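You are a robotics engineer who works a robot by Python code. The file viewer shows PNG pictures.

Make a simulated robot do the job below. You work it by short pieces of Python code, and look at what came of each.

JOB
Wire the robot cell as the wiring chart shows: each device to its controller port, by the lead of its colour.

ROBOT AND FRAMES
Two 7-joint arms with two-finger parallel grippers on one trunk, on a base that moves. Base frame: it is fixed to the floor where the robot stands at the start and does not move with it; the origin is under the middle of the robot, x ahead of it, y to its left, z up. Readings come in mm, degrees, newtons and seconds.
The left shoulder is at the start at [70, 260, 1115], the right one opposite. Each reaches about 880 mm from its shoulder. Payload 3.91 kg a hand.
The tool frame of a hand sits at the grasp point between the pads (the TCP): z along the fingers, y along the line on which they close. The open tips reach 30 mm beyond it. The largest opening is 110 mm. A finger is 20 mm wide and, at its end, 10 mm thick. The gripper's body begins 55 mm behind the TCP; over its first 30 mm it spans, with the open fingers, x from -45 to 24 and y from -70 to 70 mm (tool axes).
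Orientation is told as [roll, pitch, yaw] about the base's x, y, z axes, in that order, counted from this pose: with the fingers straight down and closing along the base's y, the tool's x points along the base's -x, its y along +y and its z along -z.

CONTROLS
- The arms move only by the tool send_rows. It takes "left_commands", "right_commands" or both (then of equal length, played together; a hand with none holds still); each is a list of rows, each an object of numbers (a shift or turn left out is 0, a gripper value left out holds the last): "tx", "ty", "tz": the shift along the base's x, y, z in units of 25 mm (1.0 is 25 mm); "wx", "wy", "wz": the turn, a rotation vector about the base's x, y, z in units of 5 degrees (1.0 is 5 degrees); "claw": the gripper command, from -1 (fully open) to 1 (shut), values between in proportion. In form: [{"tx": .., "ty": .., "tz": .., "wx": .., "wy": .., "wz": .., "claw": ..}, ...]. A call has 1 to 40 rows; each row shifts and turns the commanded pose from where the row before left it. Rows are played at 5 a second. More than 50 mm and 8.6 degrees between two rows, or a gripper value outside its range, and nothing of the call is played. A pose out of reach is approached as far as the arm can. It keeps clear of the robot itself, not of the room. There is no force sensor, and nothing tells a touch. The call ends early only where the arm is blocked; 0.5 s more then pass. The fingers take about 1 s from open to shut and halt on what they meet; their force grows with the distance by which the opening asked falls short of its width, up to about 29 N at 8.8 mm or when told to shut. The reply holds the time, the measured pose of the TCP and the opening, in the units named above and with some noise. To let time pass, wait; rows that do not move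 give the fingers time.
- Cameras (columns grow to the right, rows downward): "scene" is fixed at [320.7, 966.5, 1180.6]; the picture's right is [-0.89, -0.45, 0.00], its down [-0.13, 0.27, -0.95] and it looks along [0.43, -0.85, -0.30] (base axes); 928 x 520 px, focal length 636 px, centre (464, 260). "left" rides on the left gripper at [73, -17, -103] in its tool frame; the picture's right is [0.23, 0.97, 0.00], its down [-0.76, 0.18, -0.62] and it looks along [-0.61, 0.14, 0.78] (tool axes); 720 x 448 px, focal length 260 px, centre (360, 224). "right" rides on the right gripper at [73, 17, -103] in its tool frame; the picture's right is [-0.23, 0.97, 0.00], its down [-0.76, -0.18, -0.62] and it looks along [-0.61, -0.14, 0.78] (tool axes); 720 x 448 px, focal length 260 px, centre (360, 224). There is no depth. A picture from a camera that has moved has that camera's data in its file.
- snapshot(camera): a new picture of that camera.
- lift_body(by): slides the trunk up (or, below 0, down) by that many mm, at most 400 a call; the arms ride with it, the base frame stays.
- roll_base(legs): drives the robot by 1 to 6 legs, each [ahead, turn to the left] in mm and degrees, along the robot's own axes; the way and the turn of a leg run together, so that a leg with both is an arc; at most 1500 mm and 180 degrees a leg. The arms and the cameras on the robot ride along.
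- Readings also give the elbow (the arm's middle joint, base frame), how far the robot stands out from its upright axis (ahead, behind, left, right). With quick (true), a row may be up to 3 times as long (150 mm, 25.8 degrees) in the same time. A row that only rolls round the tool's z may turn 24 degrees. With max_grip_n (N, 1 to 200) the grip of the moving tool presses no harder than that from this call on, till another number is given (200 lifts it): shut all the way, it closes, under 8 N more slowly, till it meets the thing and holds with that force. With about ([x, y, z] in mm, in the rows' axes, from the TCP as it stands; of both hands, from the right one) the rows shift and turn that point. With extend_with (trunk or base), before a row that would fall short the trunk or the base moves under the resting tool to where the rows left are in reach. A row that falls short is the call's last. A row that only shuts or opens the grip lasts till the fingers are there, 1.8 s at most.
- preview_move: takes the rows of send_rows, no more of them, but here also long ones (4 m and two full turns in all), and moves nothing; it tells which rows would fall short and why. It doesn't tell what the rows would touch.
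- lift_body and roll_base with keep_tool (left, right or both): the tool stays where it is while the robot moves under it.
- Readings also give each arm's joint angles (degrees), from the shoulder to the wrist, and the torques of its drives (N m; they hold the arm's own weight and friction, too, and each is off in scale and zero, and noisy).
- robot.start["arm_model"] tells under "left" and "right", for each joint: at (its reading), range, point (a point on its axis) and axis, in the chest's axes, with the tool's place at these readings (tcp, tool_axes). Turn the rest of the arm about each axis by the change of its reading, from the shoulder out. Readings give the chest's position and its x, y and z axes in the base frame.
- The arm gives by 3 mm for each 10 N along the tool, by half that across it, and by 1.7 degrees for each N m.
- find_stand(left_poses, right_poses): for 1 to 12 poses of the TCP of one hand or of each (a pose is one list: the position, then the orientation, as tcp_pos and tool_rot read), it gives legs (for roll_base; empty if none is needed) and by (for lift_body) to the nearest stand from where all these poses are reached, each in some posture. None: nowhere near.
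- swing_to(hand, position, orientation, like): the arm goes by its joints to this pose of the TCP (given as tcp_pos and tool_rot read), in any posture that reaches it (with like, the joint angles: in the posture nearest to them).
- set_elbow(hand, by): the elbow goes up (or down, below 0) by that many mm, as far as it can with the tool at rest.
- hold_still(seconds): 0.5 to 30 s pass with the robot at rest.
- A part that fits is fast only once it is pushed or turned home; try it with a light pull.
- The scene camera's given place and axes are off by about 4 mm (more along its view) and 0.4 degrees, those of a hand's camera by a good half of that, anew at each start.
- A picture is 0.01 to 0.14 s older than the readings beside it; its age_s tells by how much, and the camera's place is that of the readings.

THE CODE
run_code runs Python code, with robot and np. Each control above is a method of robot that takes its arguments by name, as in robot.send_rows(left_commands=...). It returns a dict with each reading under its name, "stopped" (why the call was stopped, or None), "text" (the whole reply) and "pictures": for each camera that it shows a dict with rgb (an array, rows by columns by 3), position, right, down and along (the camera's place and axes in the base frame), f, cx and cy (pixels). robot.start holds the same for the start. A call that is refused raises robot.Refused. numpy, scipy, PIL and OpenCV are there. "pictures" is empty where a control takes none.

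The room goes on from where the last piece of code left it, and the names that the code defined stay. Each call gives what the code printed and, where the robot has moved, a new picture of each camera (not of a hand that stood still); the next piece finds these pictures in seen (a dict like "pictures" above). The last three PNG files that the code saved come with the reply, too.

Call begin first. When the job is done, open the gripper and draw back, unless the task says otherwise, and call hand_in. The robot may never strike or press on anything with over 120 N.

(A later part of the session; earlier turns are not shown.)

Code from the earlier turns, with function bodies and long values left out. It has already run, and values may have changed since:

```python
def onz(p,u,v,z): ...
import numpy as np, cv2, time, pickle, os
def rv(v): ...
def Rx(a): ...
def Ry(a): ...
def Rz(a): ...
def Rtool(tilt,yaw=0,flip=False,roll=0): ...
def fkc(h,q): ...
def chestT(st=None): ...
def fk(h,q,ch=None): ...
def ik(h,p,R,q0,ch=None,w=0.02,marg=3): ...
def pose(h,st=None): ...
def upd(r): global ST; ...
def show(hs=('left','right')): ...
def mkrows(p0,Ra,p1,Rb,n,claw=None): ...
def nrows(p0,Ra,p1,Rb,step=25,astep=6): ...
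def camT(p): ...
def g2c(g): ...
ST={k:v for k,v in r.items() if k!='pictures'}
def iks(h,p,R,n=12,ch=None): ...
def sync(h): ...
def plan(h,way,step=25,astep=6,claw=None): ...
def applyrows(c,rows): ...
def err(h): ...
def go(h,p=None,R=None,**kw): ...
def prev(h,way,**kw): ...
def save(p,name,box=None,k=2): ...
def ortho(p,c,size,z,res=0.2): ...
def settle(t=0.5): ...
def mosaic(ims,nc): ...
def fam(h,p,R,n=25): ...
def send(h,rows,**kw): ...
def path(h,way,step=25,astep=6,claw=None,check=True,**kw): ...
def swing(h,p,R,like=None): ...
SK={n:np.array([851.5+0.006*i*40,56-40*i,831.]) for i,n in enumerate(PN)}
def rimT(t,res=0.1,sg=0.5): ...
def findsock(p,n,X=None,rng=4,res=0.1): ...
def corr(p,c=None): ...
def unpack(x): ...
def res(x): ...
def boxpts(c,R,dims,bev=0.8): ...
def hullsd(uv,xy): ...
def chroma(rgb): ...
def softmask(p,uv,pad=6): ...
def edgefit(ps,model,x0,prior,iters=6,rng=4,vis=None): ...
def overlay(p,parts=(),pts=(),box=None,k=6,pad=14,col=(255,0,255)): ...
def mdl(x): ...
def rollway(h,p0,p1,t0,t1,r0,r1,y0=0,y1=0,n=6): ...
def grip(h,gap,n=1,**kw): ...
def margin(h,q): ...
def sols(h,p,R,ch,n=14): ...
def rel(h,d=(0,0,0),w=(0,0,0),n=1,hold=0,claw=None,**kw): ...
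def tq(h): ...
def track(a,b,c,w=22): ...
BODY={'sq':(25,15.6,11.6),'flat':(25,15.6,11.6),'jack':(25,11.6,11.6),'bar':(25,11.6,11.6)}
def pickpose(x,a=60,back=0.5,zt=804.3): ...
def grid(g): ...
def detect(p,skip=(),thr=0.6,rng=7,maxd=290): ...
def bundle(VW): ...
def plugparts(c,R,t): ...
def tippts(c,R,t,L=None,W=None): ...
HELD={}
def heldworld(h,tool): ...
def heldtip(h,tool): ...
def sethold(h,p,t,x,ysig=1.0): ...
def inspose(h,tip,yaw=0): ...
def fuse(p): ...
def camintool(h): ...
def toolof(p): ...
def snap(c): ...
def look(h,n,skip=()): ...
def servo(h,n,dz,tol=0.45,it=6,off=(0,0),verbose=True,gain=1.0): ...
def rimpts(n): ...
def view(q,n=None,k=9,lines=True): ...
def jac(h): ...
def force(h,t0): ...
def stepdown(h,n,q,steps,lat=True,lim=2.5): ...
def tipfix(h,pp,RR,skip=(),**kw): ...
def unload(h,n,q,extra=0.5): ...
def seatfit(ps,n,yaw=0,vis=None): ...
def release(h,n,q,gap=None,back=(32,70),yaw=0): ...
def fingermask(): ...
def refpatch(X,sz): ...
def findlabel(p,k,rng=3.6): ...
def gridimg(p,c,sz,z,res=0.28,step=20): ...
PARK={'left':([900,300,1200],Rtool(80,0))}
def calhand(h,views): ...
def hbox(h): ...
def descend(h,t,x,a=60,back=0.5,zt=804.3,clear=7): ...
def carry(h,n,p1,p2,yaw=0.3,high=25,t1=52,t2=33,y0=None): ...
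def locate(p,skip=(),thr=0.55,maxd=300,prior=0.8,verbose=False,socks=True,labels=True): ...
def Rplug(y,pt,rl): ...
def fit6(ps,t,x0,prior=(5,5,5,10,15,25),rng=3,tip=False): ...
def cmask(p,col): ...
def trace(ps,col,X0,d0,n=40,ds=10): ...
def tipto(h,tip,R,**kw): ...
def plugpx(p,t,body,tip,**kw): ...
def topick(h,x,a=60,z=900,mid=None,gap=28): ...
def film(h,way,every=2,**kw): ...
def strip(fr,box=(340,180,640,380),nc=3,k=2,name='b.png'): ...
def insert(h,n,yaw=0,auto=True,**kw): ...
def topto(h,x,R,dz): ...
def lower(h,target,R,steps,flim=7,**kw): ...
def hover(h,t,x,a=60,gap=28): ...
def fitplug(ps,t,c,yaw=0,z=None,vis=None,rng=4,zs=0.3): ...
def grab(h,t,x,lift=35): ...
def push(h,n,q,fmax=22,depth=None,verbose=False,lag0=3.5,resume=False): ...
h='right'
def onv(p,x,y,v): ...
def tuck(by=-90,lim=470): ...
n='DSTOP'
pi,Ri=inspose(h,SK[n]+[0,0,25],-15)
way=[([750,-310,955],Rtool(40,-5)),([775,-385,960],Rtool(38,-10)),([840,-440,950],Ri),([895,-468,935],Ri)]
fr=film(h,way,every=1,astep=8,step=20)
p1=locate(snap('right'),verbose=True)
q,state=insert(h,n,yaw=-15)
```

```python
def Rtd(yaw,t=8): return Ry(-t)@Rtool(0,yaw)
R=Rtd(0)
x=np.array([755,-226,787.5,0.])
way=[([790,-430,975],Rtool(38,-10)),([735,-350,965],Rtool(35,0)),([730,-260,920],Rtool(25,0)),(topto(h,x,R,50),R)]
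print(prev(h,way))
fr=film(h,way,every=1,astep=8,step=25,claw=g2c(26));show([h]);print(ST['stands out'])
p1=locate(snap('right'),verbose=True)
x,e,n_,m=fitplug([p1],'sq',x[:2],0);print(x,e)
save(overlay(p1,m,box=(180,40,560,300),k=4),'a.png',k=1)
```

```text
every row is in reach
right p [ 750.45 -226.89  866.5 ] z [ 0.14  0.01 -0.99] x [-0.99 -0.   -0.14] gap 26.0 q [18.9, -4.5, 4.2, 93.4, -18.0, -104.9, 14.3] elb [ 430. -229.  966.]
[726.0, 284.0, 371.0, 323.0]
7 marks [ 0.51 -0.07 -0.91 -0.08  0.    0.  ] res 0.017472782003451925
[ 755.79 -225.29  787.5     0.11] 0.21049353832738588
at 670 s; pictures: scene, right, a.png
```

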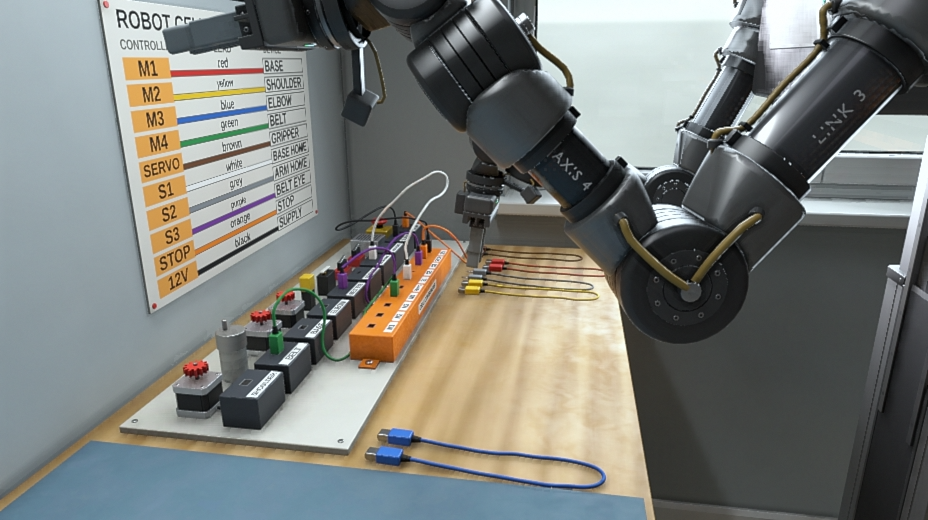

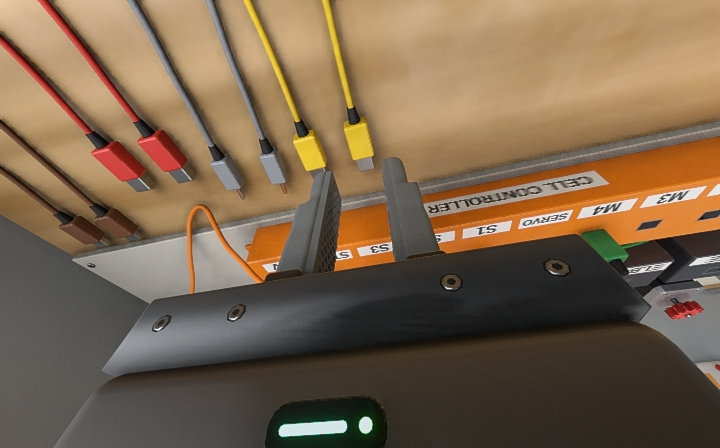

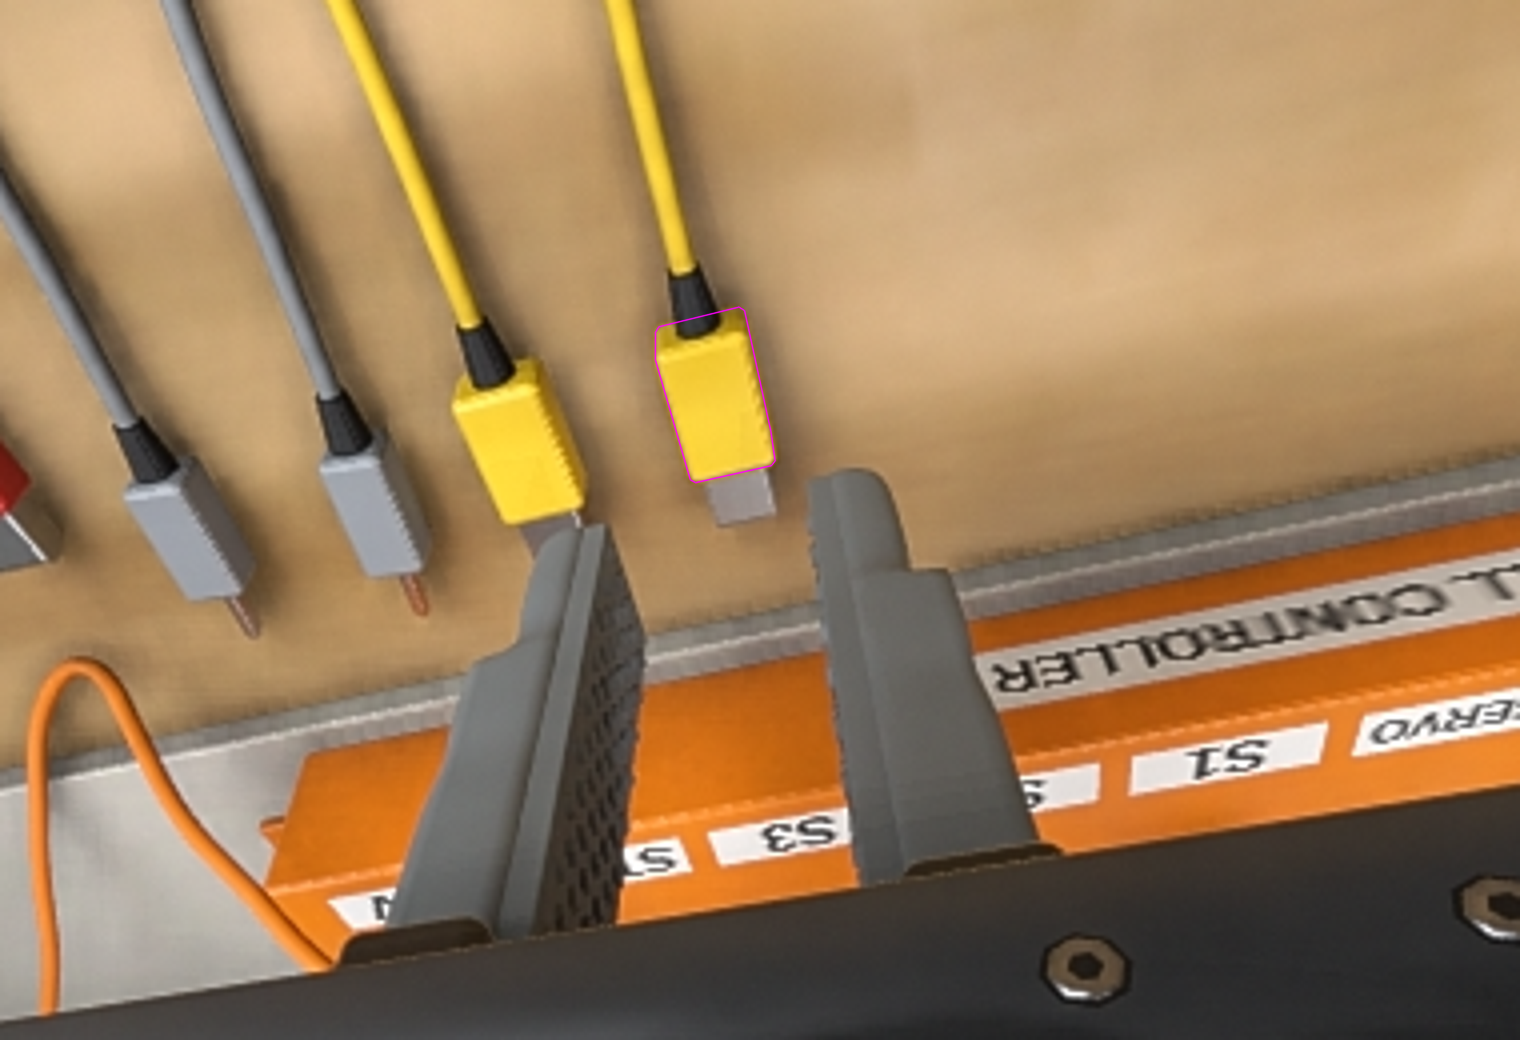

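```python
def takeTD(h,t,x,R,gap=None,steps=(25,16,9,4,0)):
    grip(h,gap or BODY[t][1]+7.4)
    lower(h,topto(h,x,R,0),R,steps)
    im=snap(h)
    send(h,[dict(claw=1.0)]);show([h])
    rel(h,(0,0,14))
    return im
def putTD(h,t,xn,R2,via=(),gap=None,up=45):
    path(h,list(via)+[(topto(h,xn,R2,14),R2)],step=15)
    lower(h,topto(h,xn,R2,0),R2,(10,4,1.2))
    im=snap(h)
    grip(h,BODY[t][1]+5);
    if gap: grip(h,gap)
    rel(h,(0,0,up),n=2)
    return im
i0=takeTD(h,'sq',x,R)
i1=putTD(h,'sq',[745,-50],Rtd(12))
p1=locate(snap('right'))
save(mosaic([overlay(q,box=(200,0,560,300),k=2) for q in (i0,i1)],2),'a.png',k=1)
```

```text
right p [ 750.21 -226.29  814.3 ] z [ 0.14  0.   -0.99] x [-0.99 -0.   -0.14] gap 14.6 q [17.1, -1.7, 0.8, 86.3, -17.4, -95.3, 16.8] elb [ 418. -249.  962.]
at 687 s; pictures: scene, right, a.png
```

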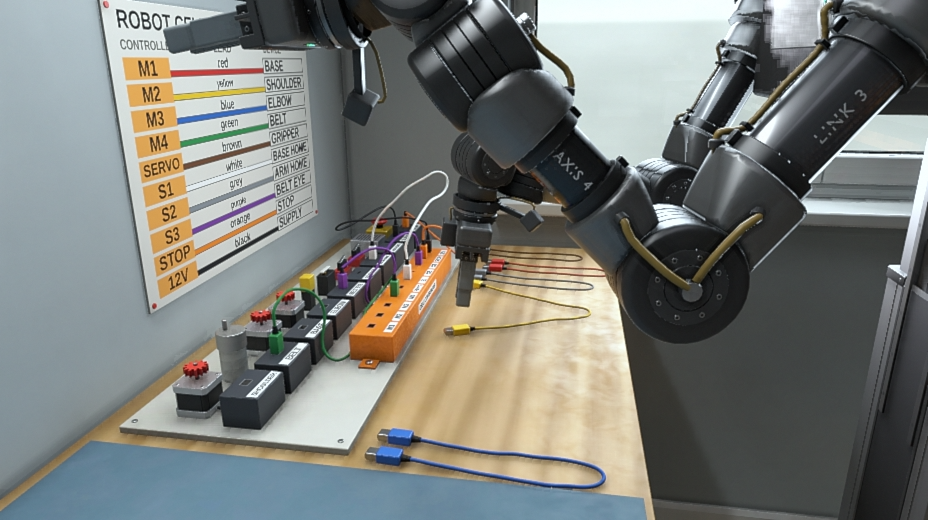

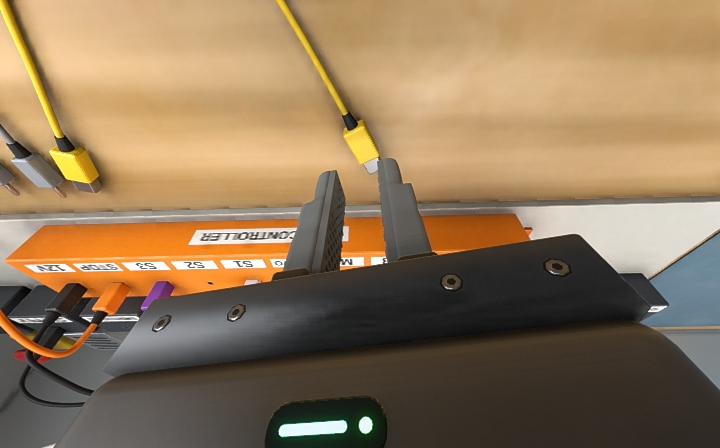

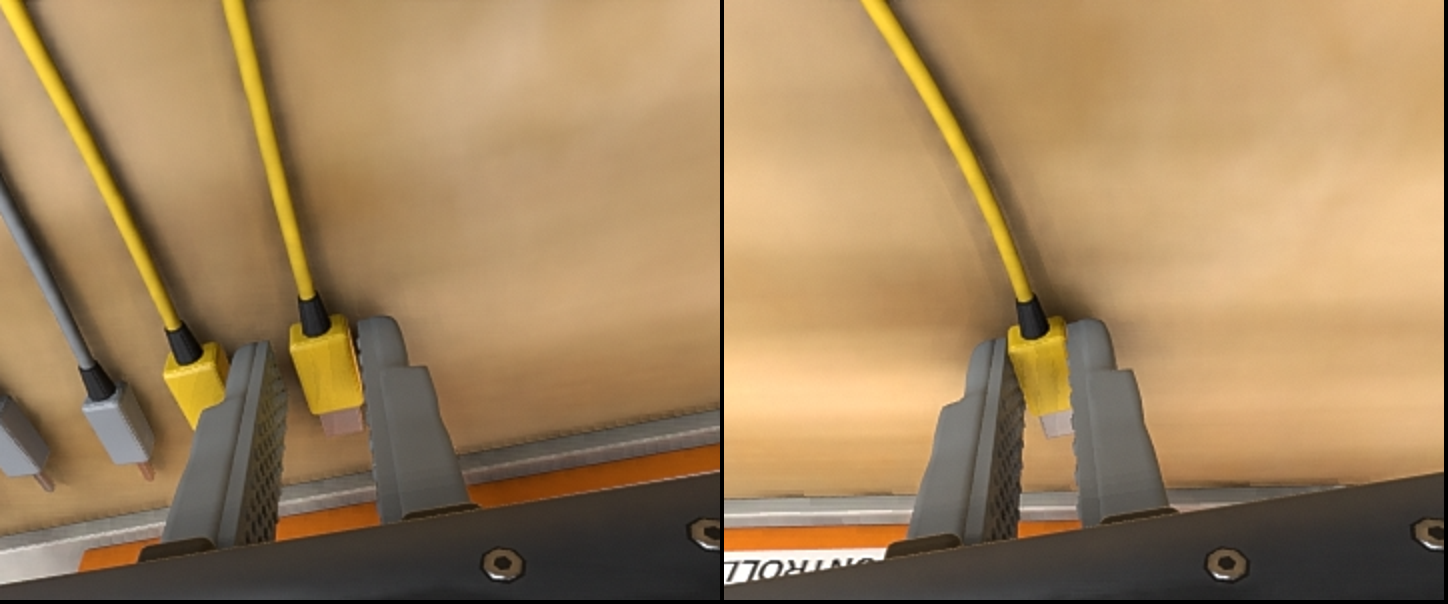

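```python
xb,e,m=plugpx(p1,'sq',(73,165),(92,188));print(xb,e)
R=Rtd(xb[3])
path(h,[(topto(h,xb,R,45),R)],claw=g2c(24))
p1=locate(snap('right'))
xb,e,n_,m=fitplug([p1],'sq',xb[:2],xb[3]);print(xb,e)
xg,e,n_,m2=fitplug([p1],'jack',[758,-290],0);print(xg,e)
save(overlay(p1,list(m)+list(m2),box=(220,40,500,240),k=5),'a.png',k=1)
```

```text
[ 757.14 -260.06  787.5   -18.09] 0.1280655746220307
[ 756.77 -259.84  787.5   -18.28] 0.05594831891077167
[ 758.91 -291.72  787.5    -8.22] 0.22005973080978608
at 690 s; pictures: scene, right, a.png
```

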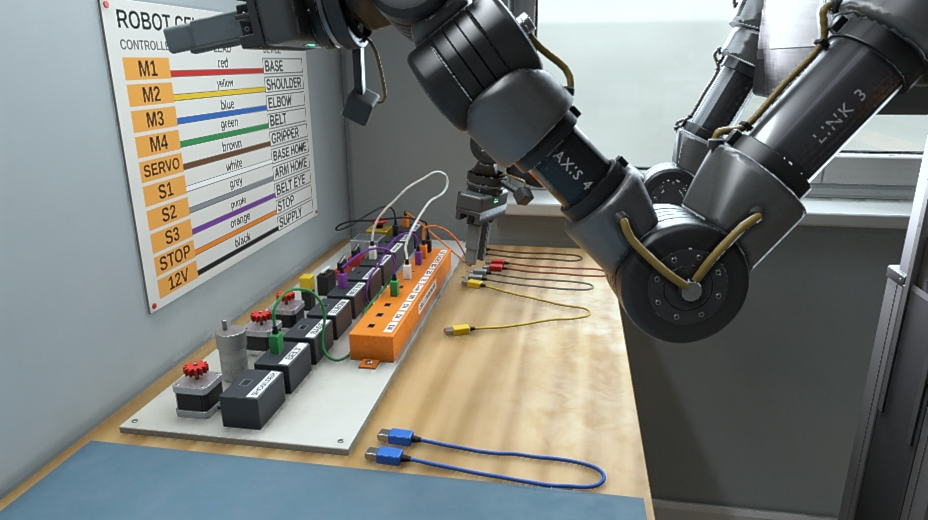

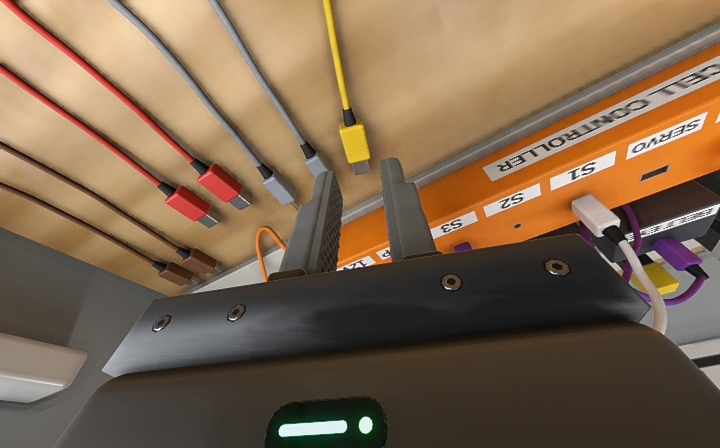

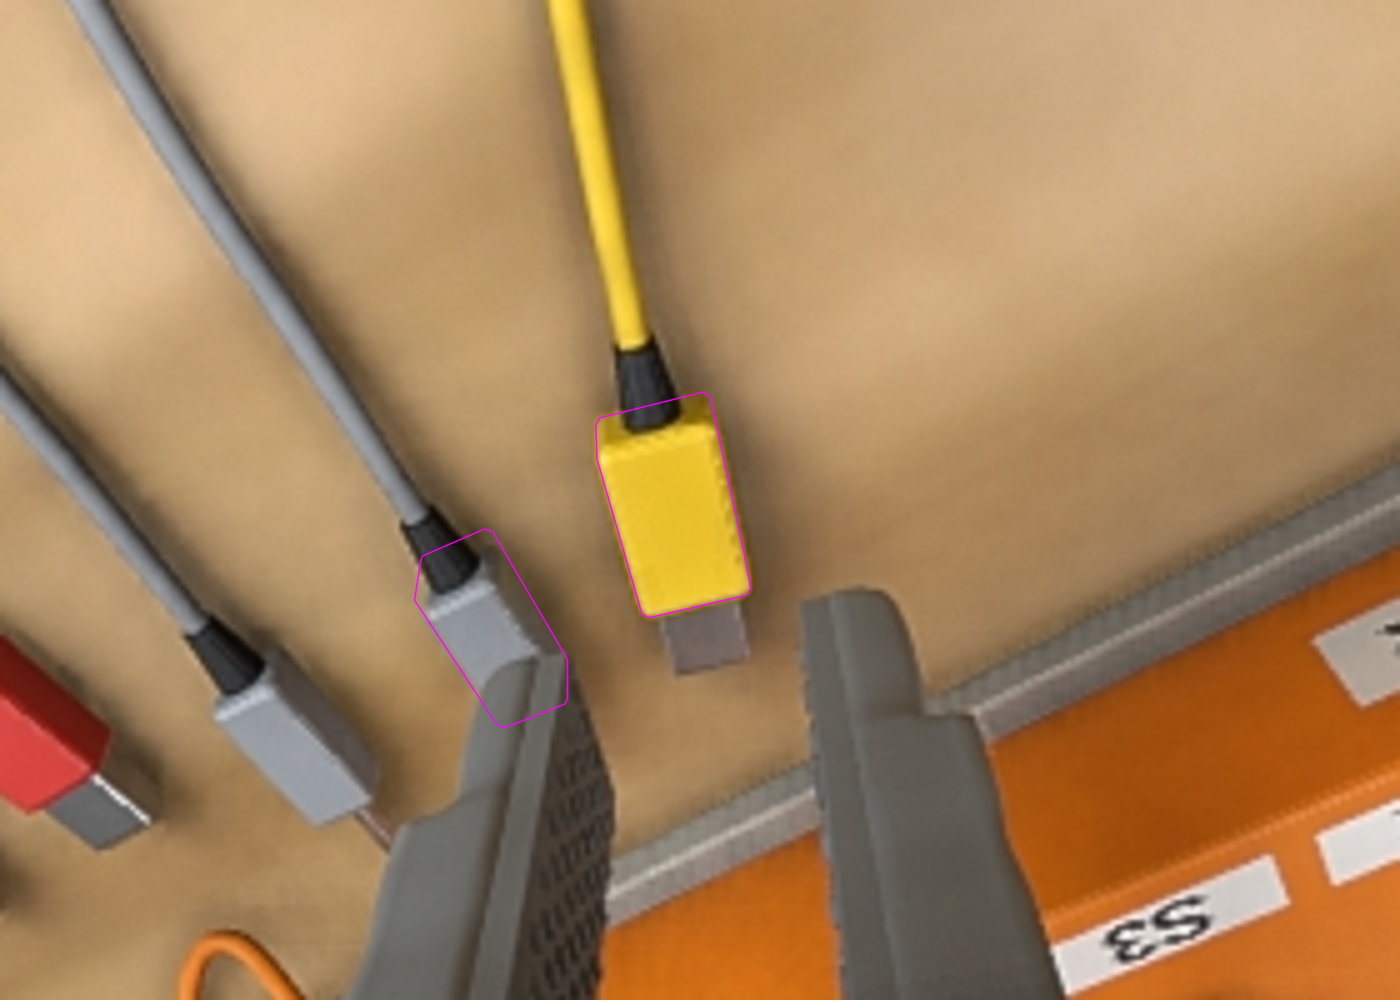

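```python
d=np.array([np.cos(np.radians(xb[3])),np.sin(np.radians(xb[3]))]);l=np.array([-d[1],d[0]])
xt=xb.copy();xt[:2]+=0.8*l-2*d
R=Rtd(xb[3])
i0=takeTD(h,'sq',xt,R,gap=21.5)
i1=putTD(h,'sq',[738,-100],Rtd(5))
p1=locate(snap('right'))
save(mosaic([overlay(q,box=(200,0,560,300),k=2) for q in (i0,i1)],2),'a.png',k=1)
```

```text
right p [ 751.08 -258.73  816.1 ] z [ 0.14 -0.01 -0.99] x [-0.94  0.31 -0.14] gap 14.9 q [16.7, -0.1, 1.6, 87.2, -6.7, -95.7, 23.4] elb [ 415. -259.  958.]
at 702 s; pictures: scene, right, a.png
```

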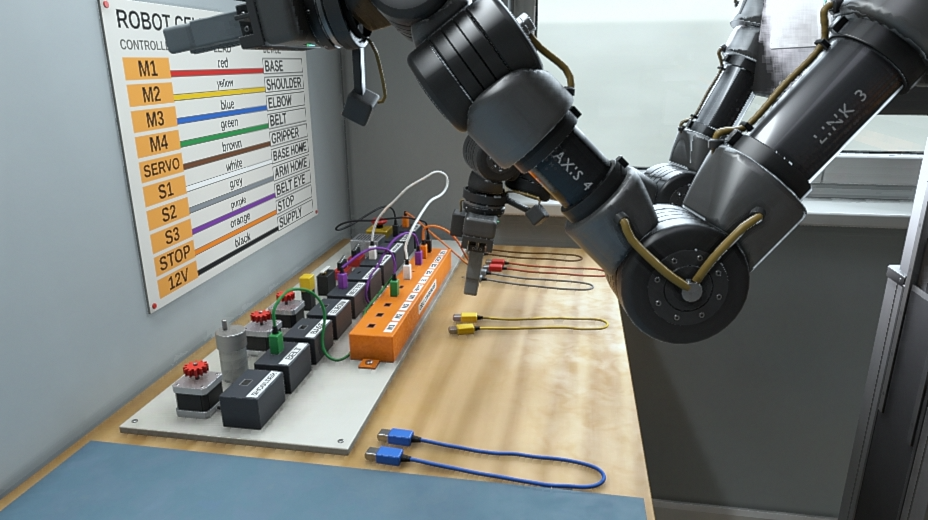

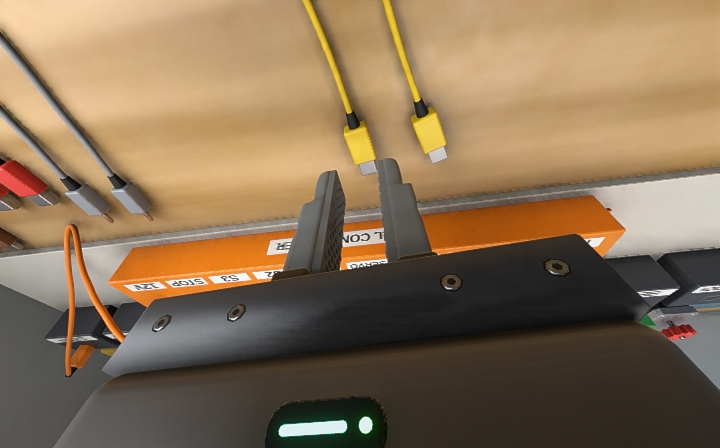

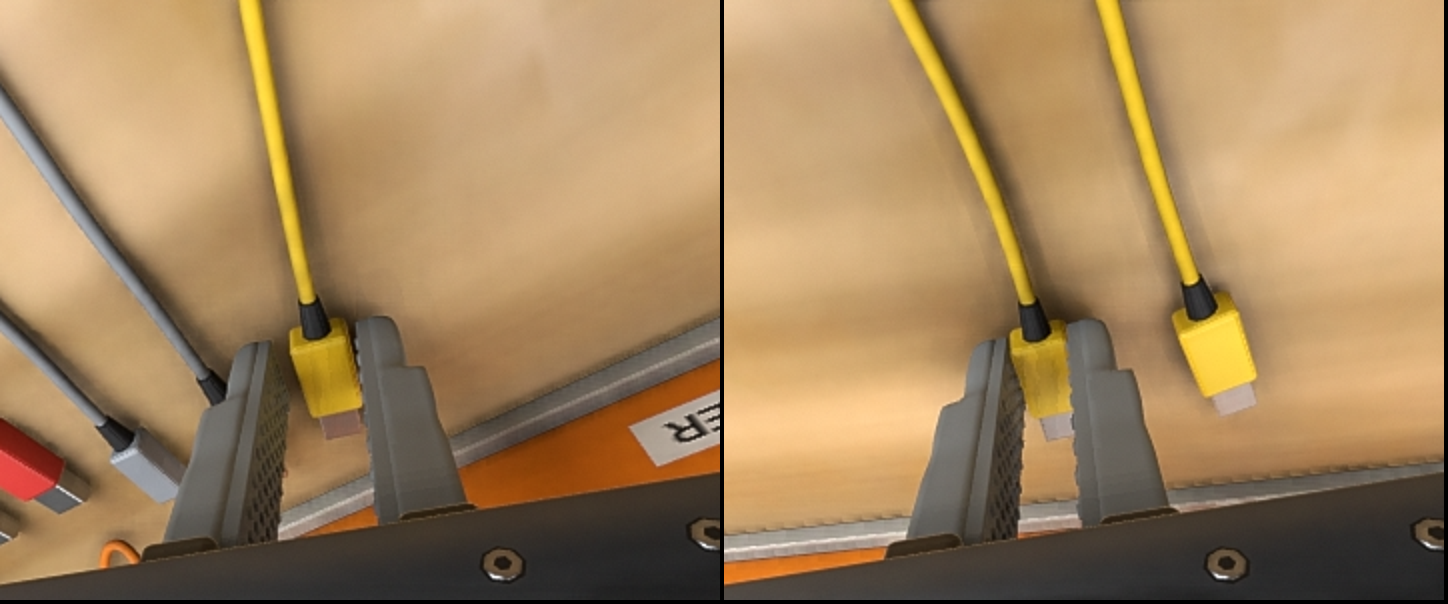

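```python
xa,e,m=plugpx(p1,'sq',(428,131),(438,157));print(xa,e)
xb,e,m=plugpx(p1,'sq',(358,142),(368,169));print(xb,e)
way=[([730,-130,930],Rtool(30,0)),([760,-200,1080],Rtool(55,0)),([830,-260,1170],Rtool(75,0)),PARK['right']]
print(prev(h,way))
fr=film(h,way,every=1,astep=8,step=30);show([h]);print(ST['stands out'])
h='left'
for xx in (xa,xb):
  for dy in (0,-10):
    x=xx.copy();x[3]+=dy
    pp,RR=pickpose(x,55,1.5)
    m_=np.array([815,150,1020.])
    way=[(m_,Rtool(45,0))]+rollway(h,m_,[pp[0],pp[1],900],45,53,0,180,0,x[3])+[(pp,RR)]
    print(x,prev(h,way))
```

```text
[738.98 -53.46 787.5   20.  ] 0.11451998273731241
[ 740.98 -100.24  787.5     7.94] 0.3229175944925463
every row is in reach
right p [ 898.58 -280.49 1198.4 ] z [ 0.98  0.   -0.17] x [-0.17  0.   -0.98] gap 21.1 q [36.0, 27.2, -21.2, 111.3, -6.5, -61.1, 39.7] elb [ 499. -421. 1055.]
[726.0, 284.0, 371.0, 500.0]
[738.98 -53.46 787.5   20.  ] every row is in reach
[738.98 -53.46 787.5   10.  ] every row is in reach
[ 740.98 -100.24  787.5     7.94] every row is in reach
[ 740.98 -100.24  787.5    -2.06] every row is in reach
at 707 s; pictures: scene, right
```

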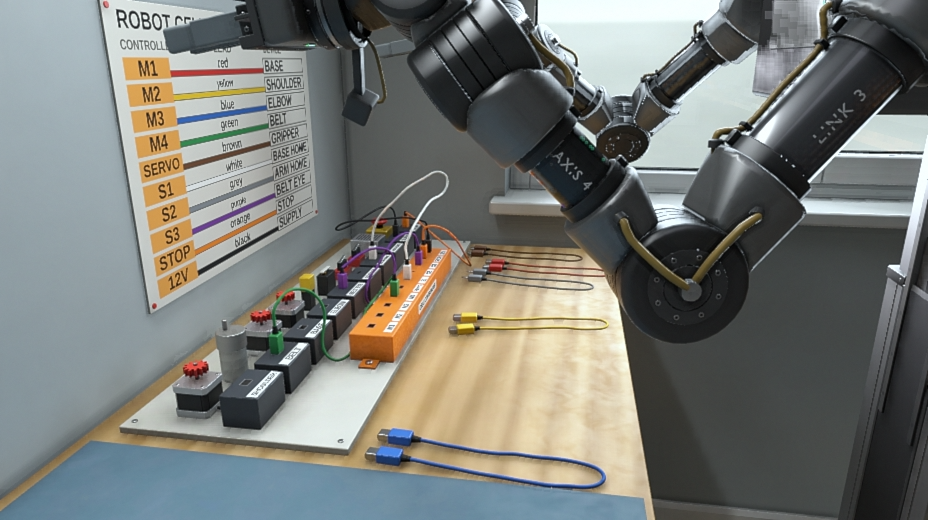

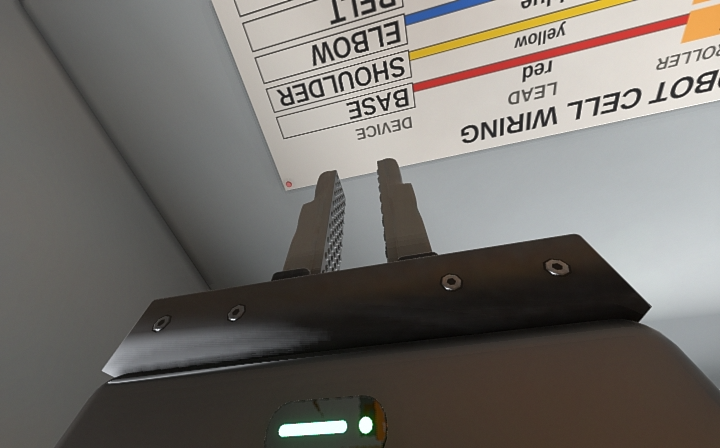

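```python
h='left'
x=xa.copy()
topick(h,x,a=55,mid=[815,150,1020],gap=30)
x,im0=hover(h,'sq',x,a=55,gap=30);print(x)
x2,im=descend(h,'sq',x,a=55,back=1.5);print(x2);show([h])
save(mosaic([im0,im],2),'a.png',k=1)
```

```text
left p [725.2  -62.47 898.7 ] z [ 0.75  0.27 -0.6 ] x [0.57 0.2  0.8 ] gap 30.0 q [46.1, -8.4, -80.6, 76.1, -44.3, -102.6, -41.7] elb [ 547.  177. 1060.]
plug [739.35 -53.5  787.5   19.38] 0.31 56 marks 14
[739.35 -53.5  787.5   19.38]
off [-0.18  0.01  0.1 ] F [ 0.9 -0.4 -1.6]
plug [739.07 -53.21 787.5   19.78] 0.21
[739.07 -53.21 787.5   19.78]
left p [719.59 -59.94 805.4 ] z [ 0.77  0.27 -0.57] x [0.54 0.19 0.82] gap 23.1 q [48.5, -13.2, -102.8, 58.8, -34.8, -87.5, -31.2] elb [ 544.  148. 1070.]
at 719 s; pictures: scene, left, a.png
```

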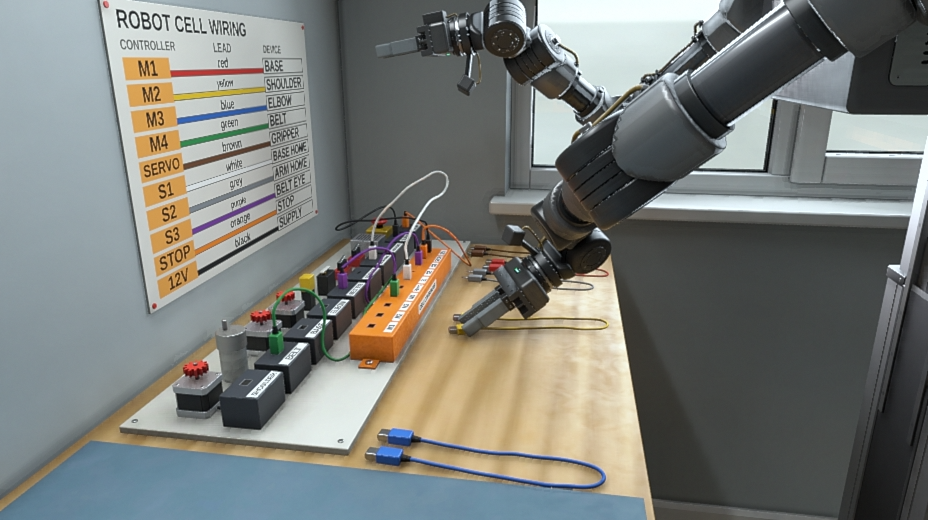

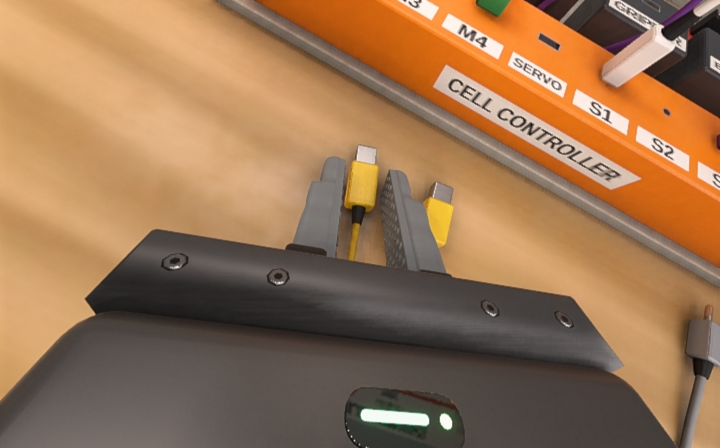

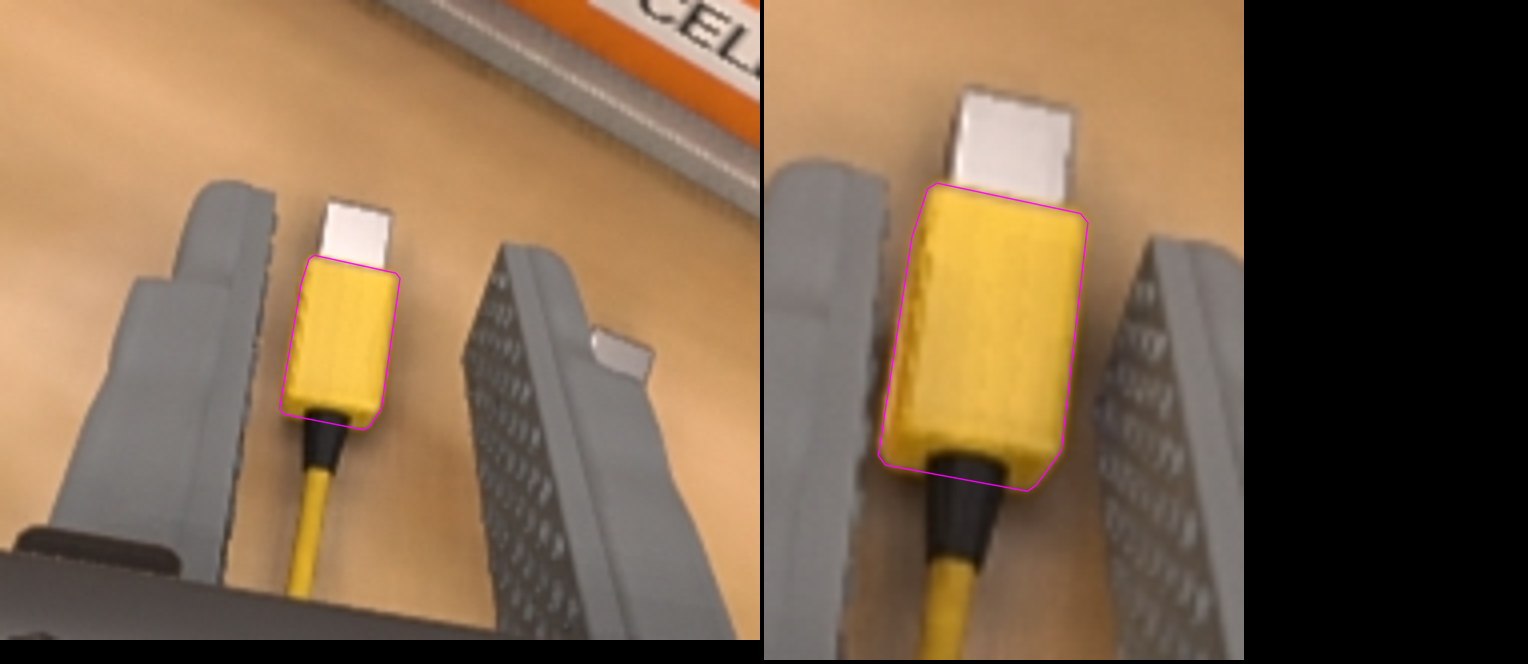

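```python
ims=grab(h,'sq',x2)
n='M2'
pi,Ri=inspose(h,SK[n]+[0,0,25],0.3);print(pi,SK[n])
p1_=np.array([715,-10,890.]);p2_=np.array([750,25,912.])
way=[(p1_,Rtool(55,5,True))]+rollway(h,p1_,p2_,55,38,180,0,5,0)+[([795,15,910],Ri),(pi,Ri)]
print(prev(h,way))
fr=film(h,way,every=1,astep=8,step=20);show([h])
strip(fr,box=(340,180,640,380),nc=3,k=2)
```

```text
gap 14.7 hold (array([ 0.01, -0.02]), 0.8399823934945898, 48) [-2.65  0.18 27.63] marks 10
gap 14.7
[835.23  13.07 901.71] [853.25  13.35 830.4 ]
every row is in reach
left p [835.27  12.52 900.1 ] z [ 0.57 -0.   -0.82] x [-0.82 -0.   -0.57] gap 14.7 q [33.8, -2.4, -47.5, 77.8, 11.7, -78.5, 36.1] elb [ 503.  221. 1012.]
at 733 s; pictures: scene, left, b.png
```

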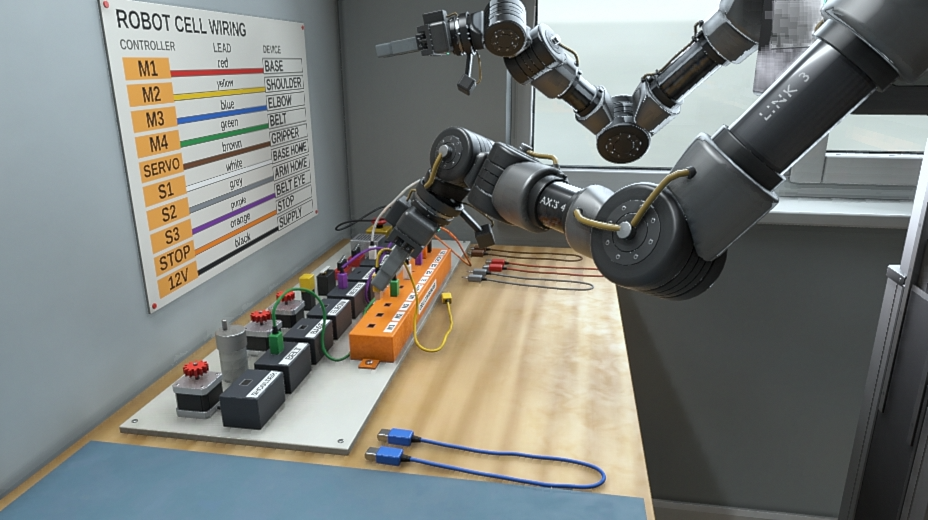

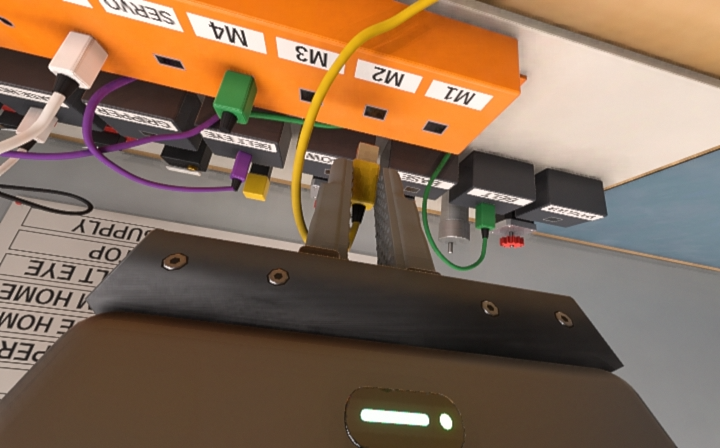

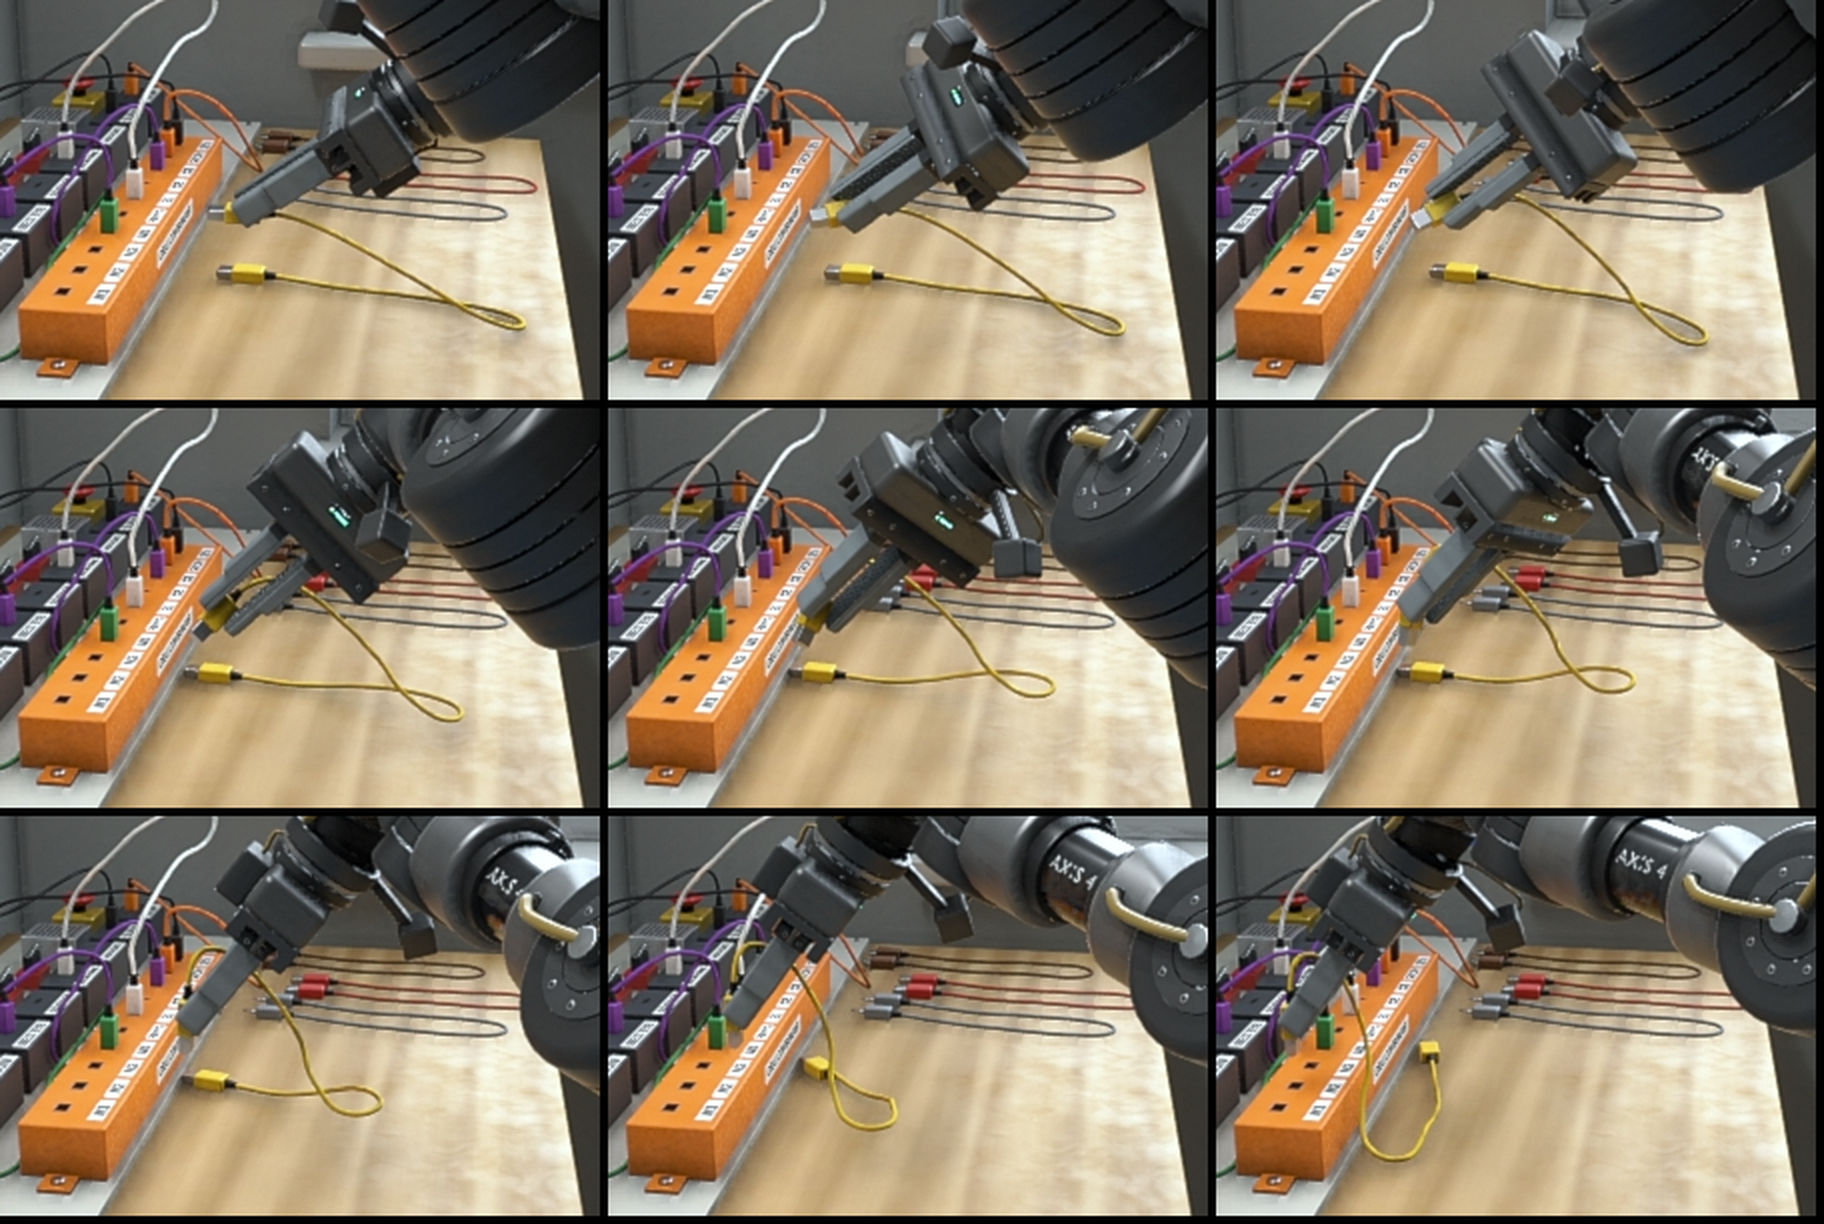

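```python
q=servo(h,n,10,tol=1,it=3,verbose=False);q=servo(h,n,4,verbose=False);print('above',q['e'],len(q['ob']))
print(HELD[h])
save(mosaic([view(q,n,9),view(q,n,9,False)]+list(ims),4),'a.png',k=1)
```

```text
above [-0.4   0.34  3.62] 14
{'t': 'sq', 'c': array([-2.65,  0.18, 27.63]), 'R': array([[ 0.57, -0.  ,  0.82],
       [-0.  , -1.  ,  0.  ],
       [ 0.82, -0.  , -0.57]])}
at 737 s; pictures: scene, left
```

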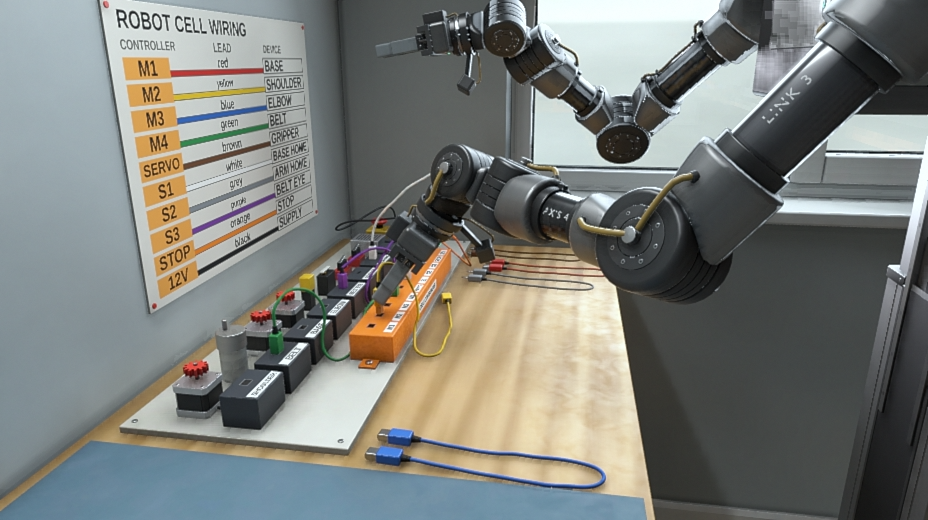

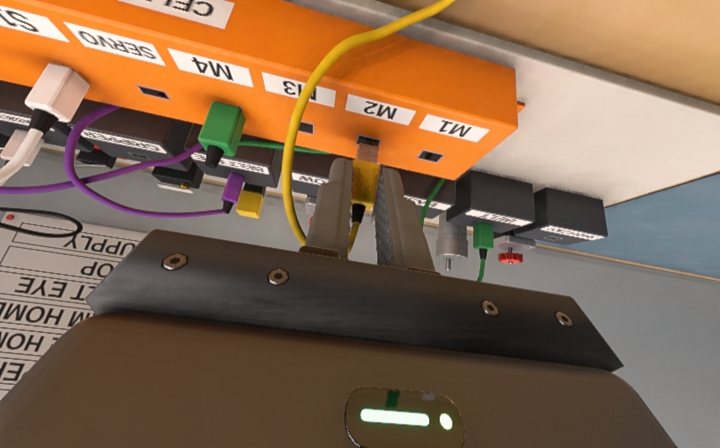

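View /workdir/runs/start0/a.png

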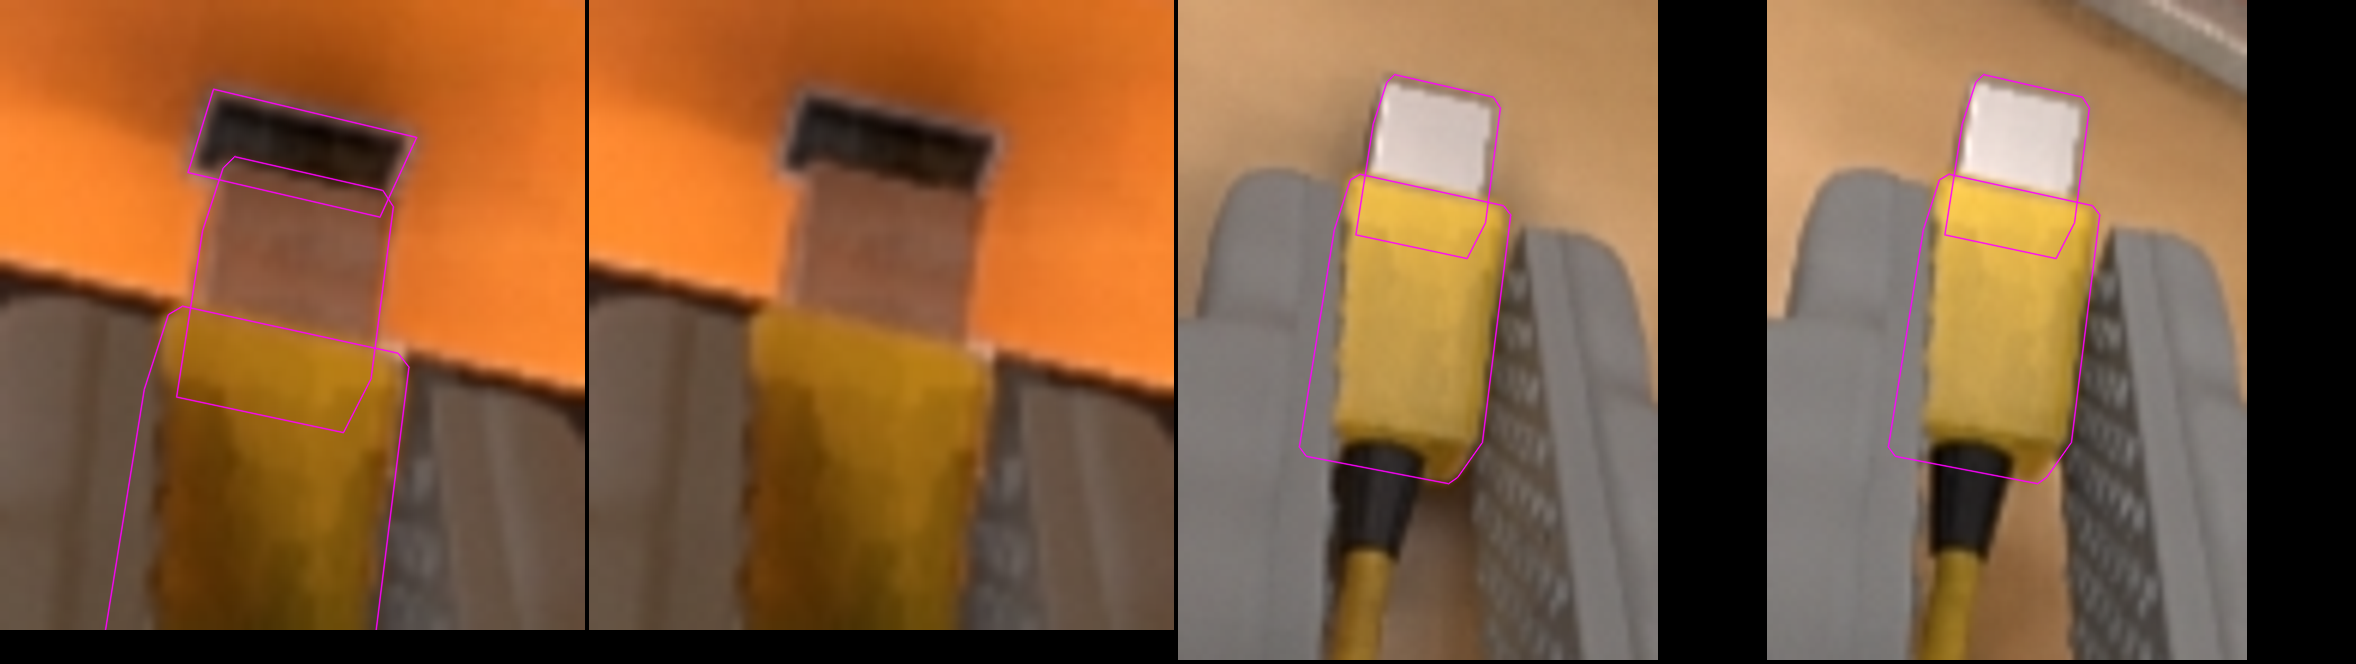

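```python
q,state=insert(h,n);print(state);show([h])
```

```text
above [0.07 0.19 4.1 ] 14
3.3/2N 1.5/1N 0.3/1N -1.1/1N -2.1/3N -3.1/5N -5.1/4N -6.0/6N -6.6/9N -7.2/11N -8.0/14N -12.0/11N -12.3/14N -12.4/17N
home [ -0.12  -0.21 -12.36] marks 14 F [  0.2  -3.1 -17.2]
unloaded [ -0.27  -0.19 -12.37] [-0.3 -2.2 -0.8]
gap under body [ 0.75 -0.36 -0.36] 0.1791383835766192 15
home
left p [774.64  12.02 948.5 ] z [ 0.57 -0.   -0.82] x [-0.82 -0.   -0.57] gap 24.9 q [34.0, 2.9, -56.4, 95.8, 17.4, -92.9, 39.2] elb [ 501.  259. 1009.]
at 752 s; pictures: scene, left, a.png
```

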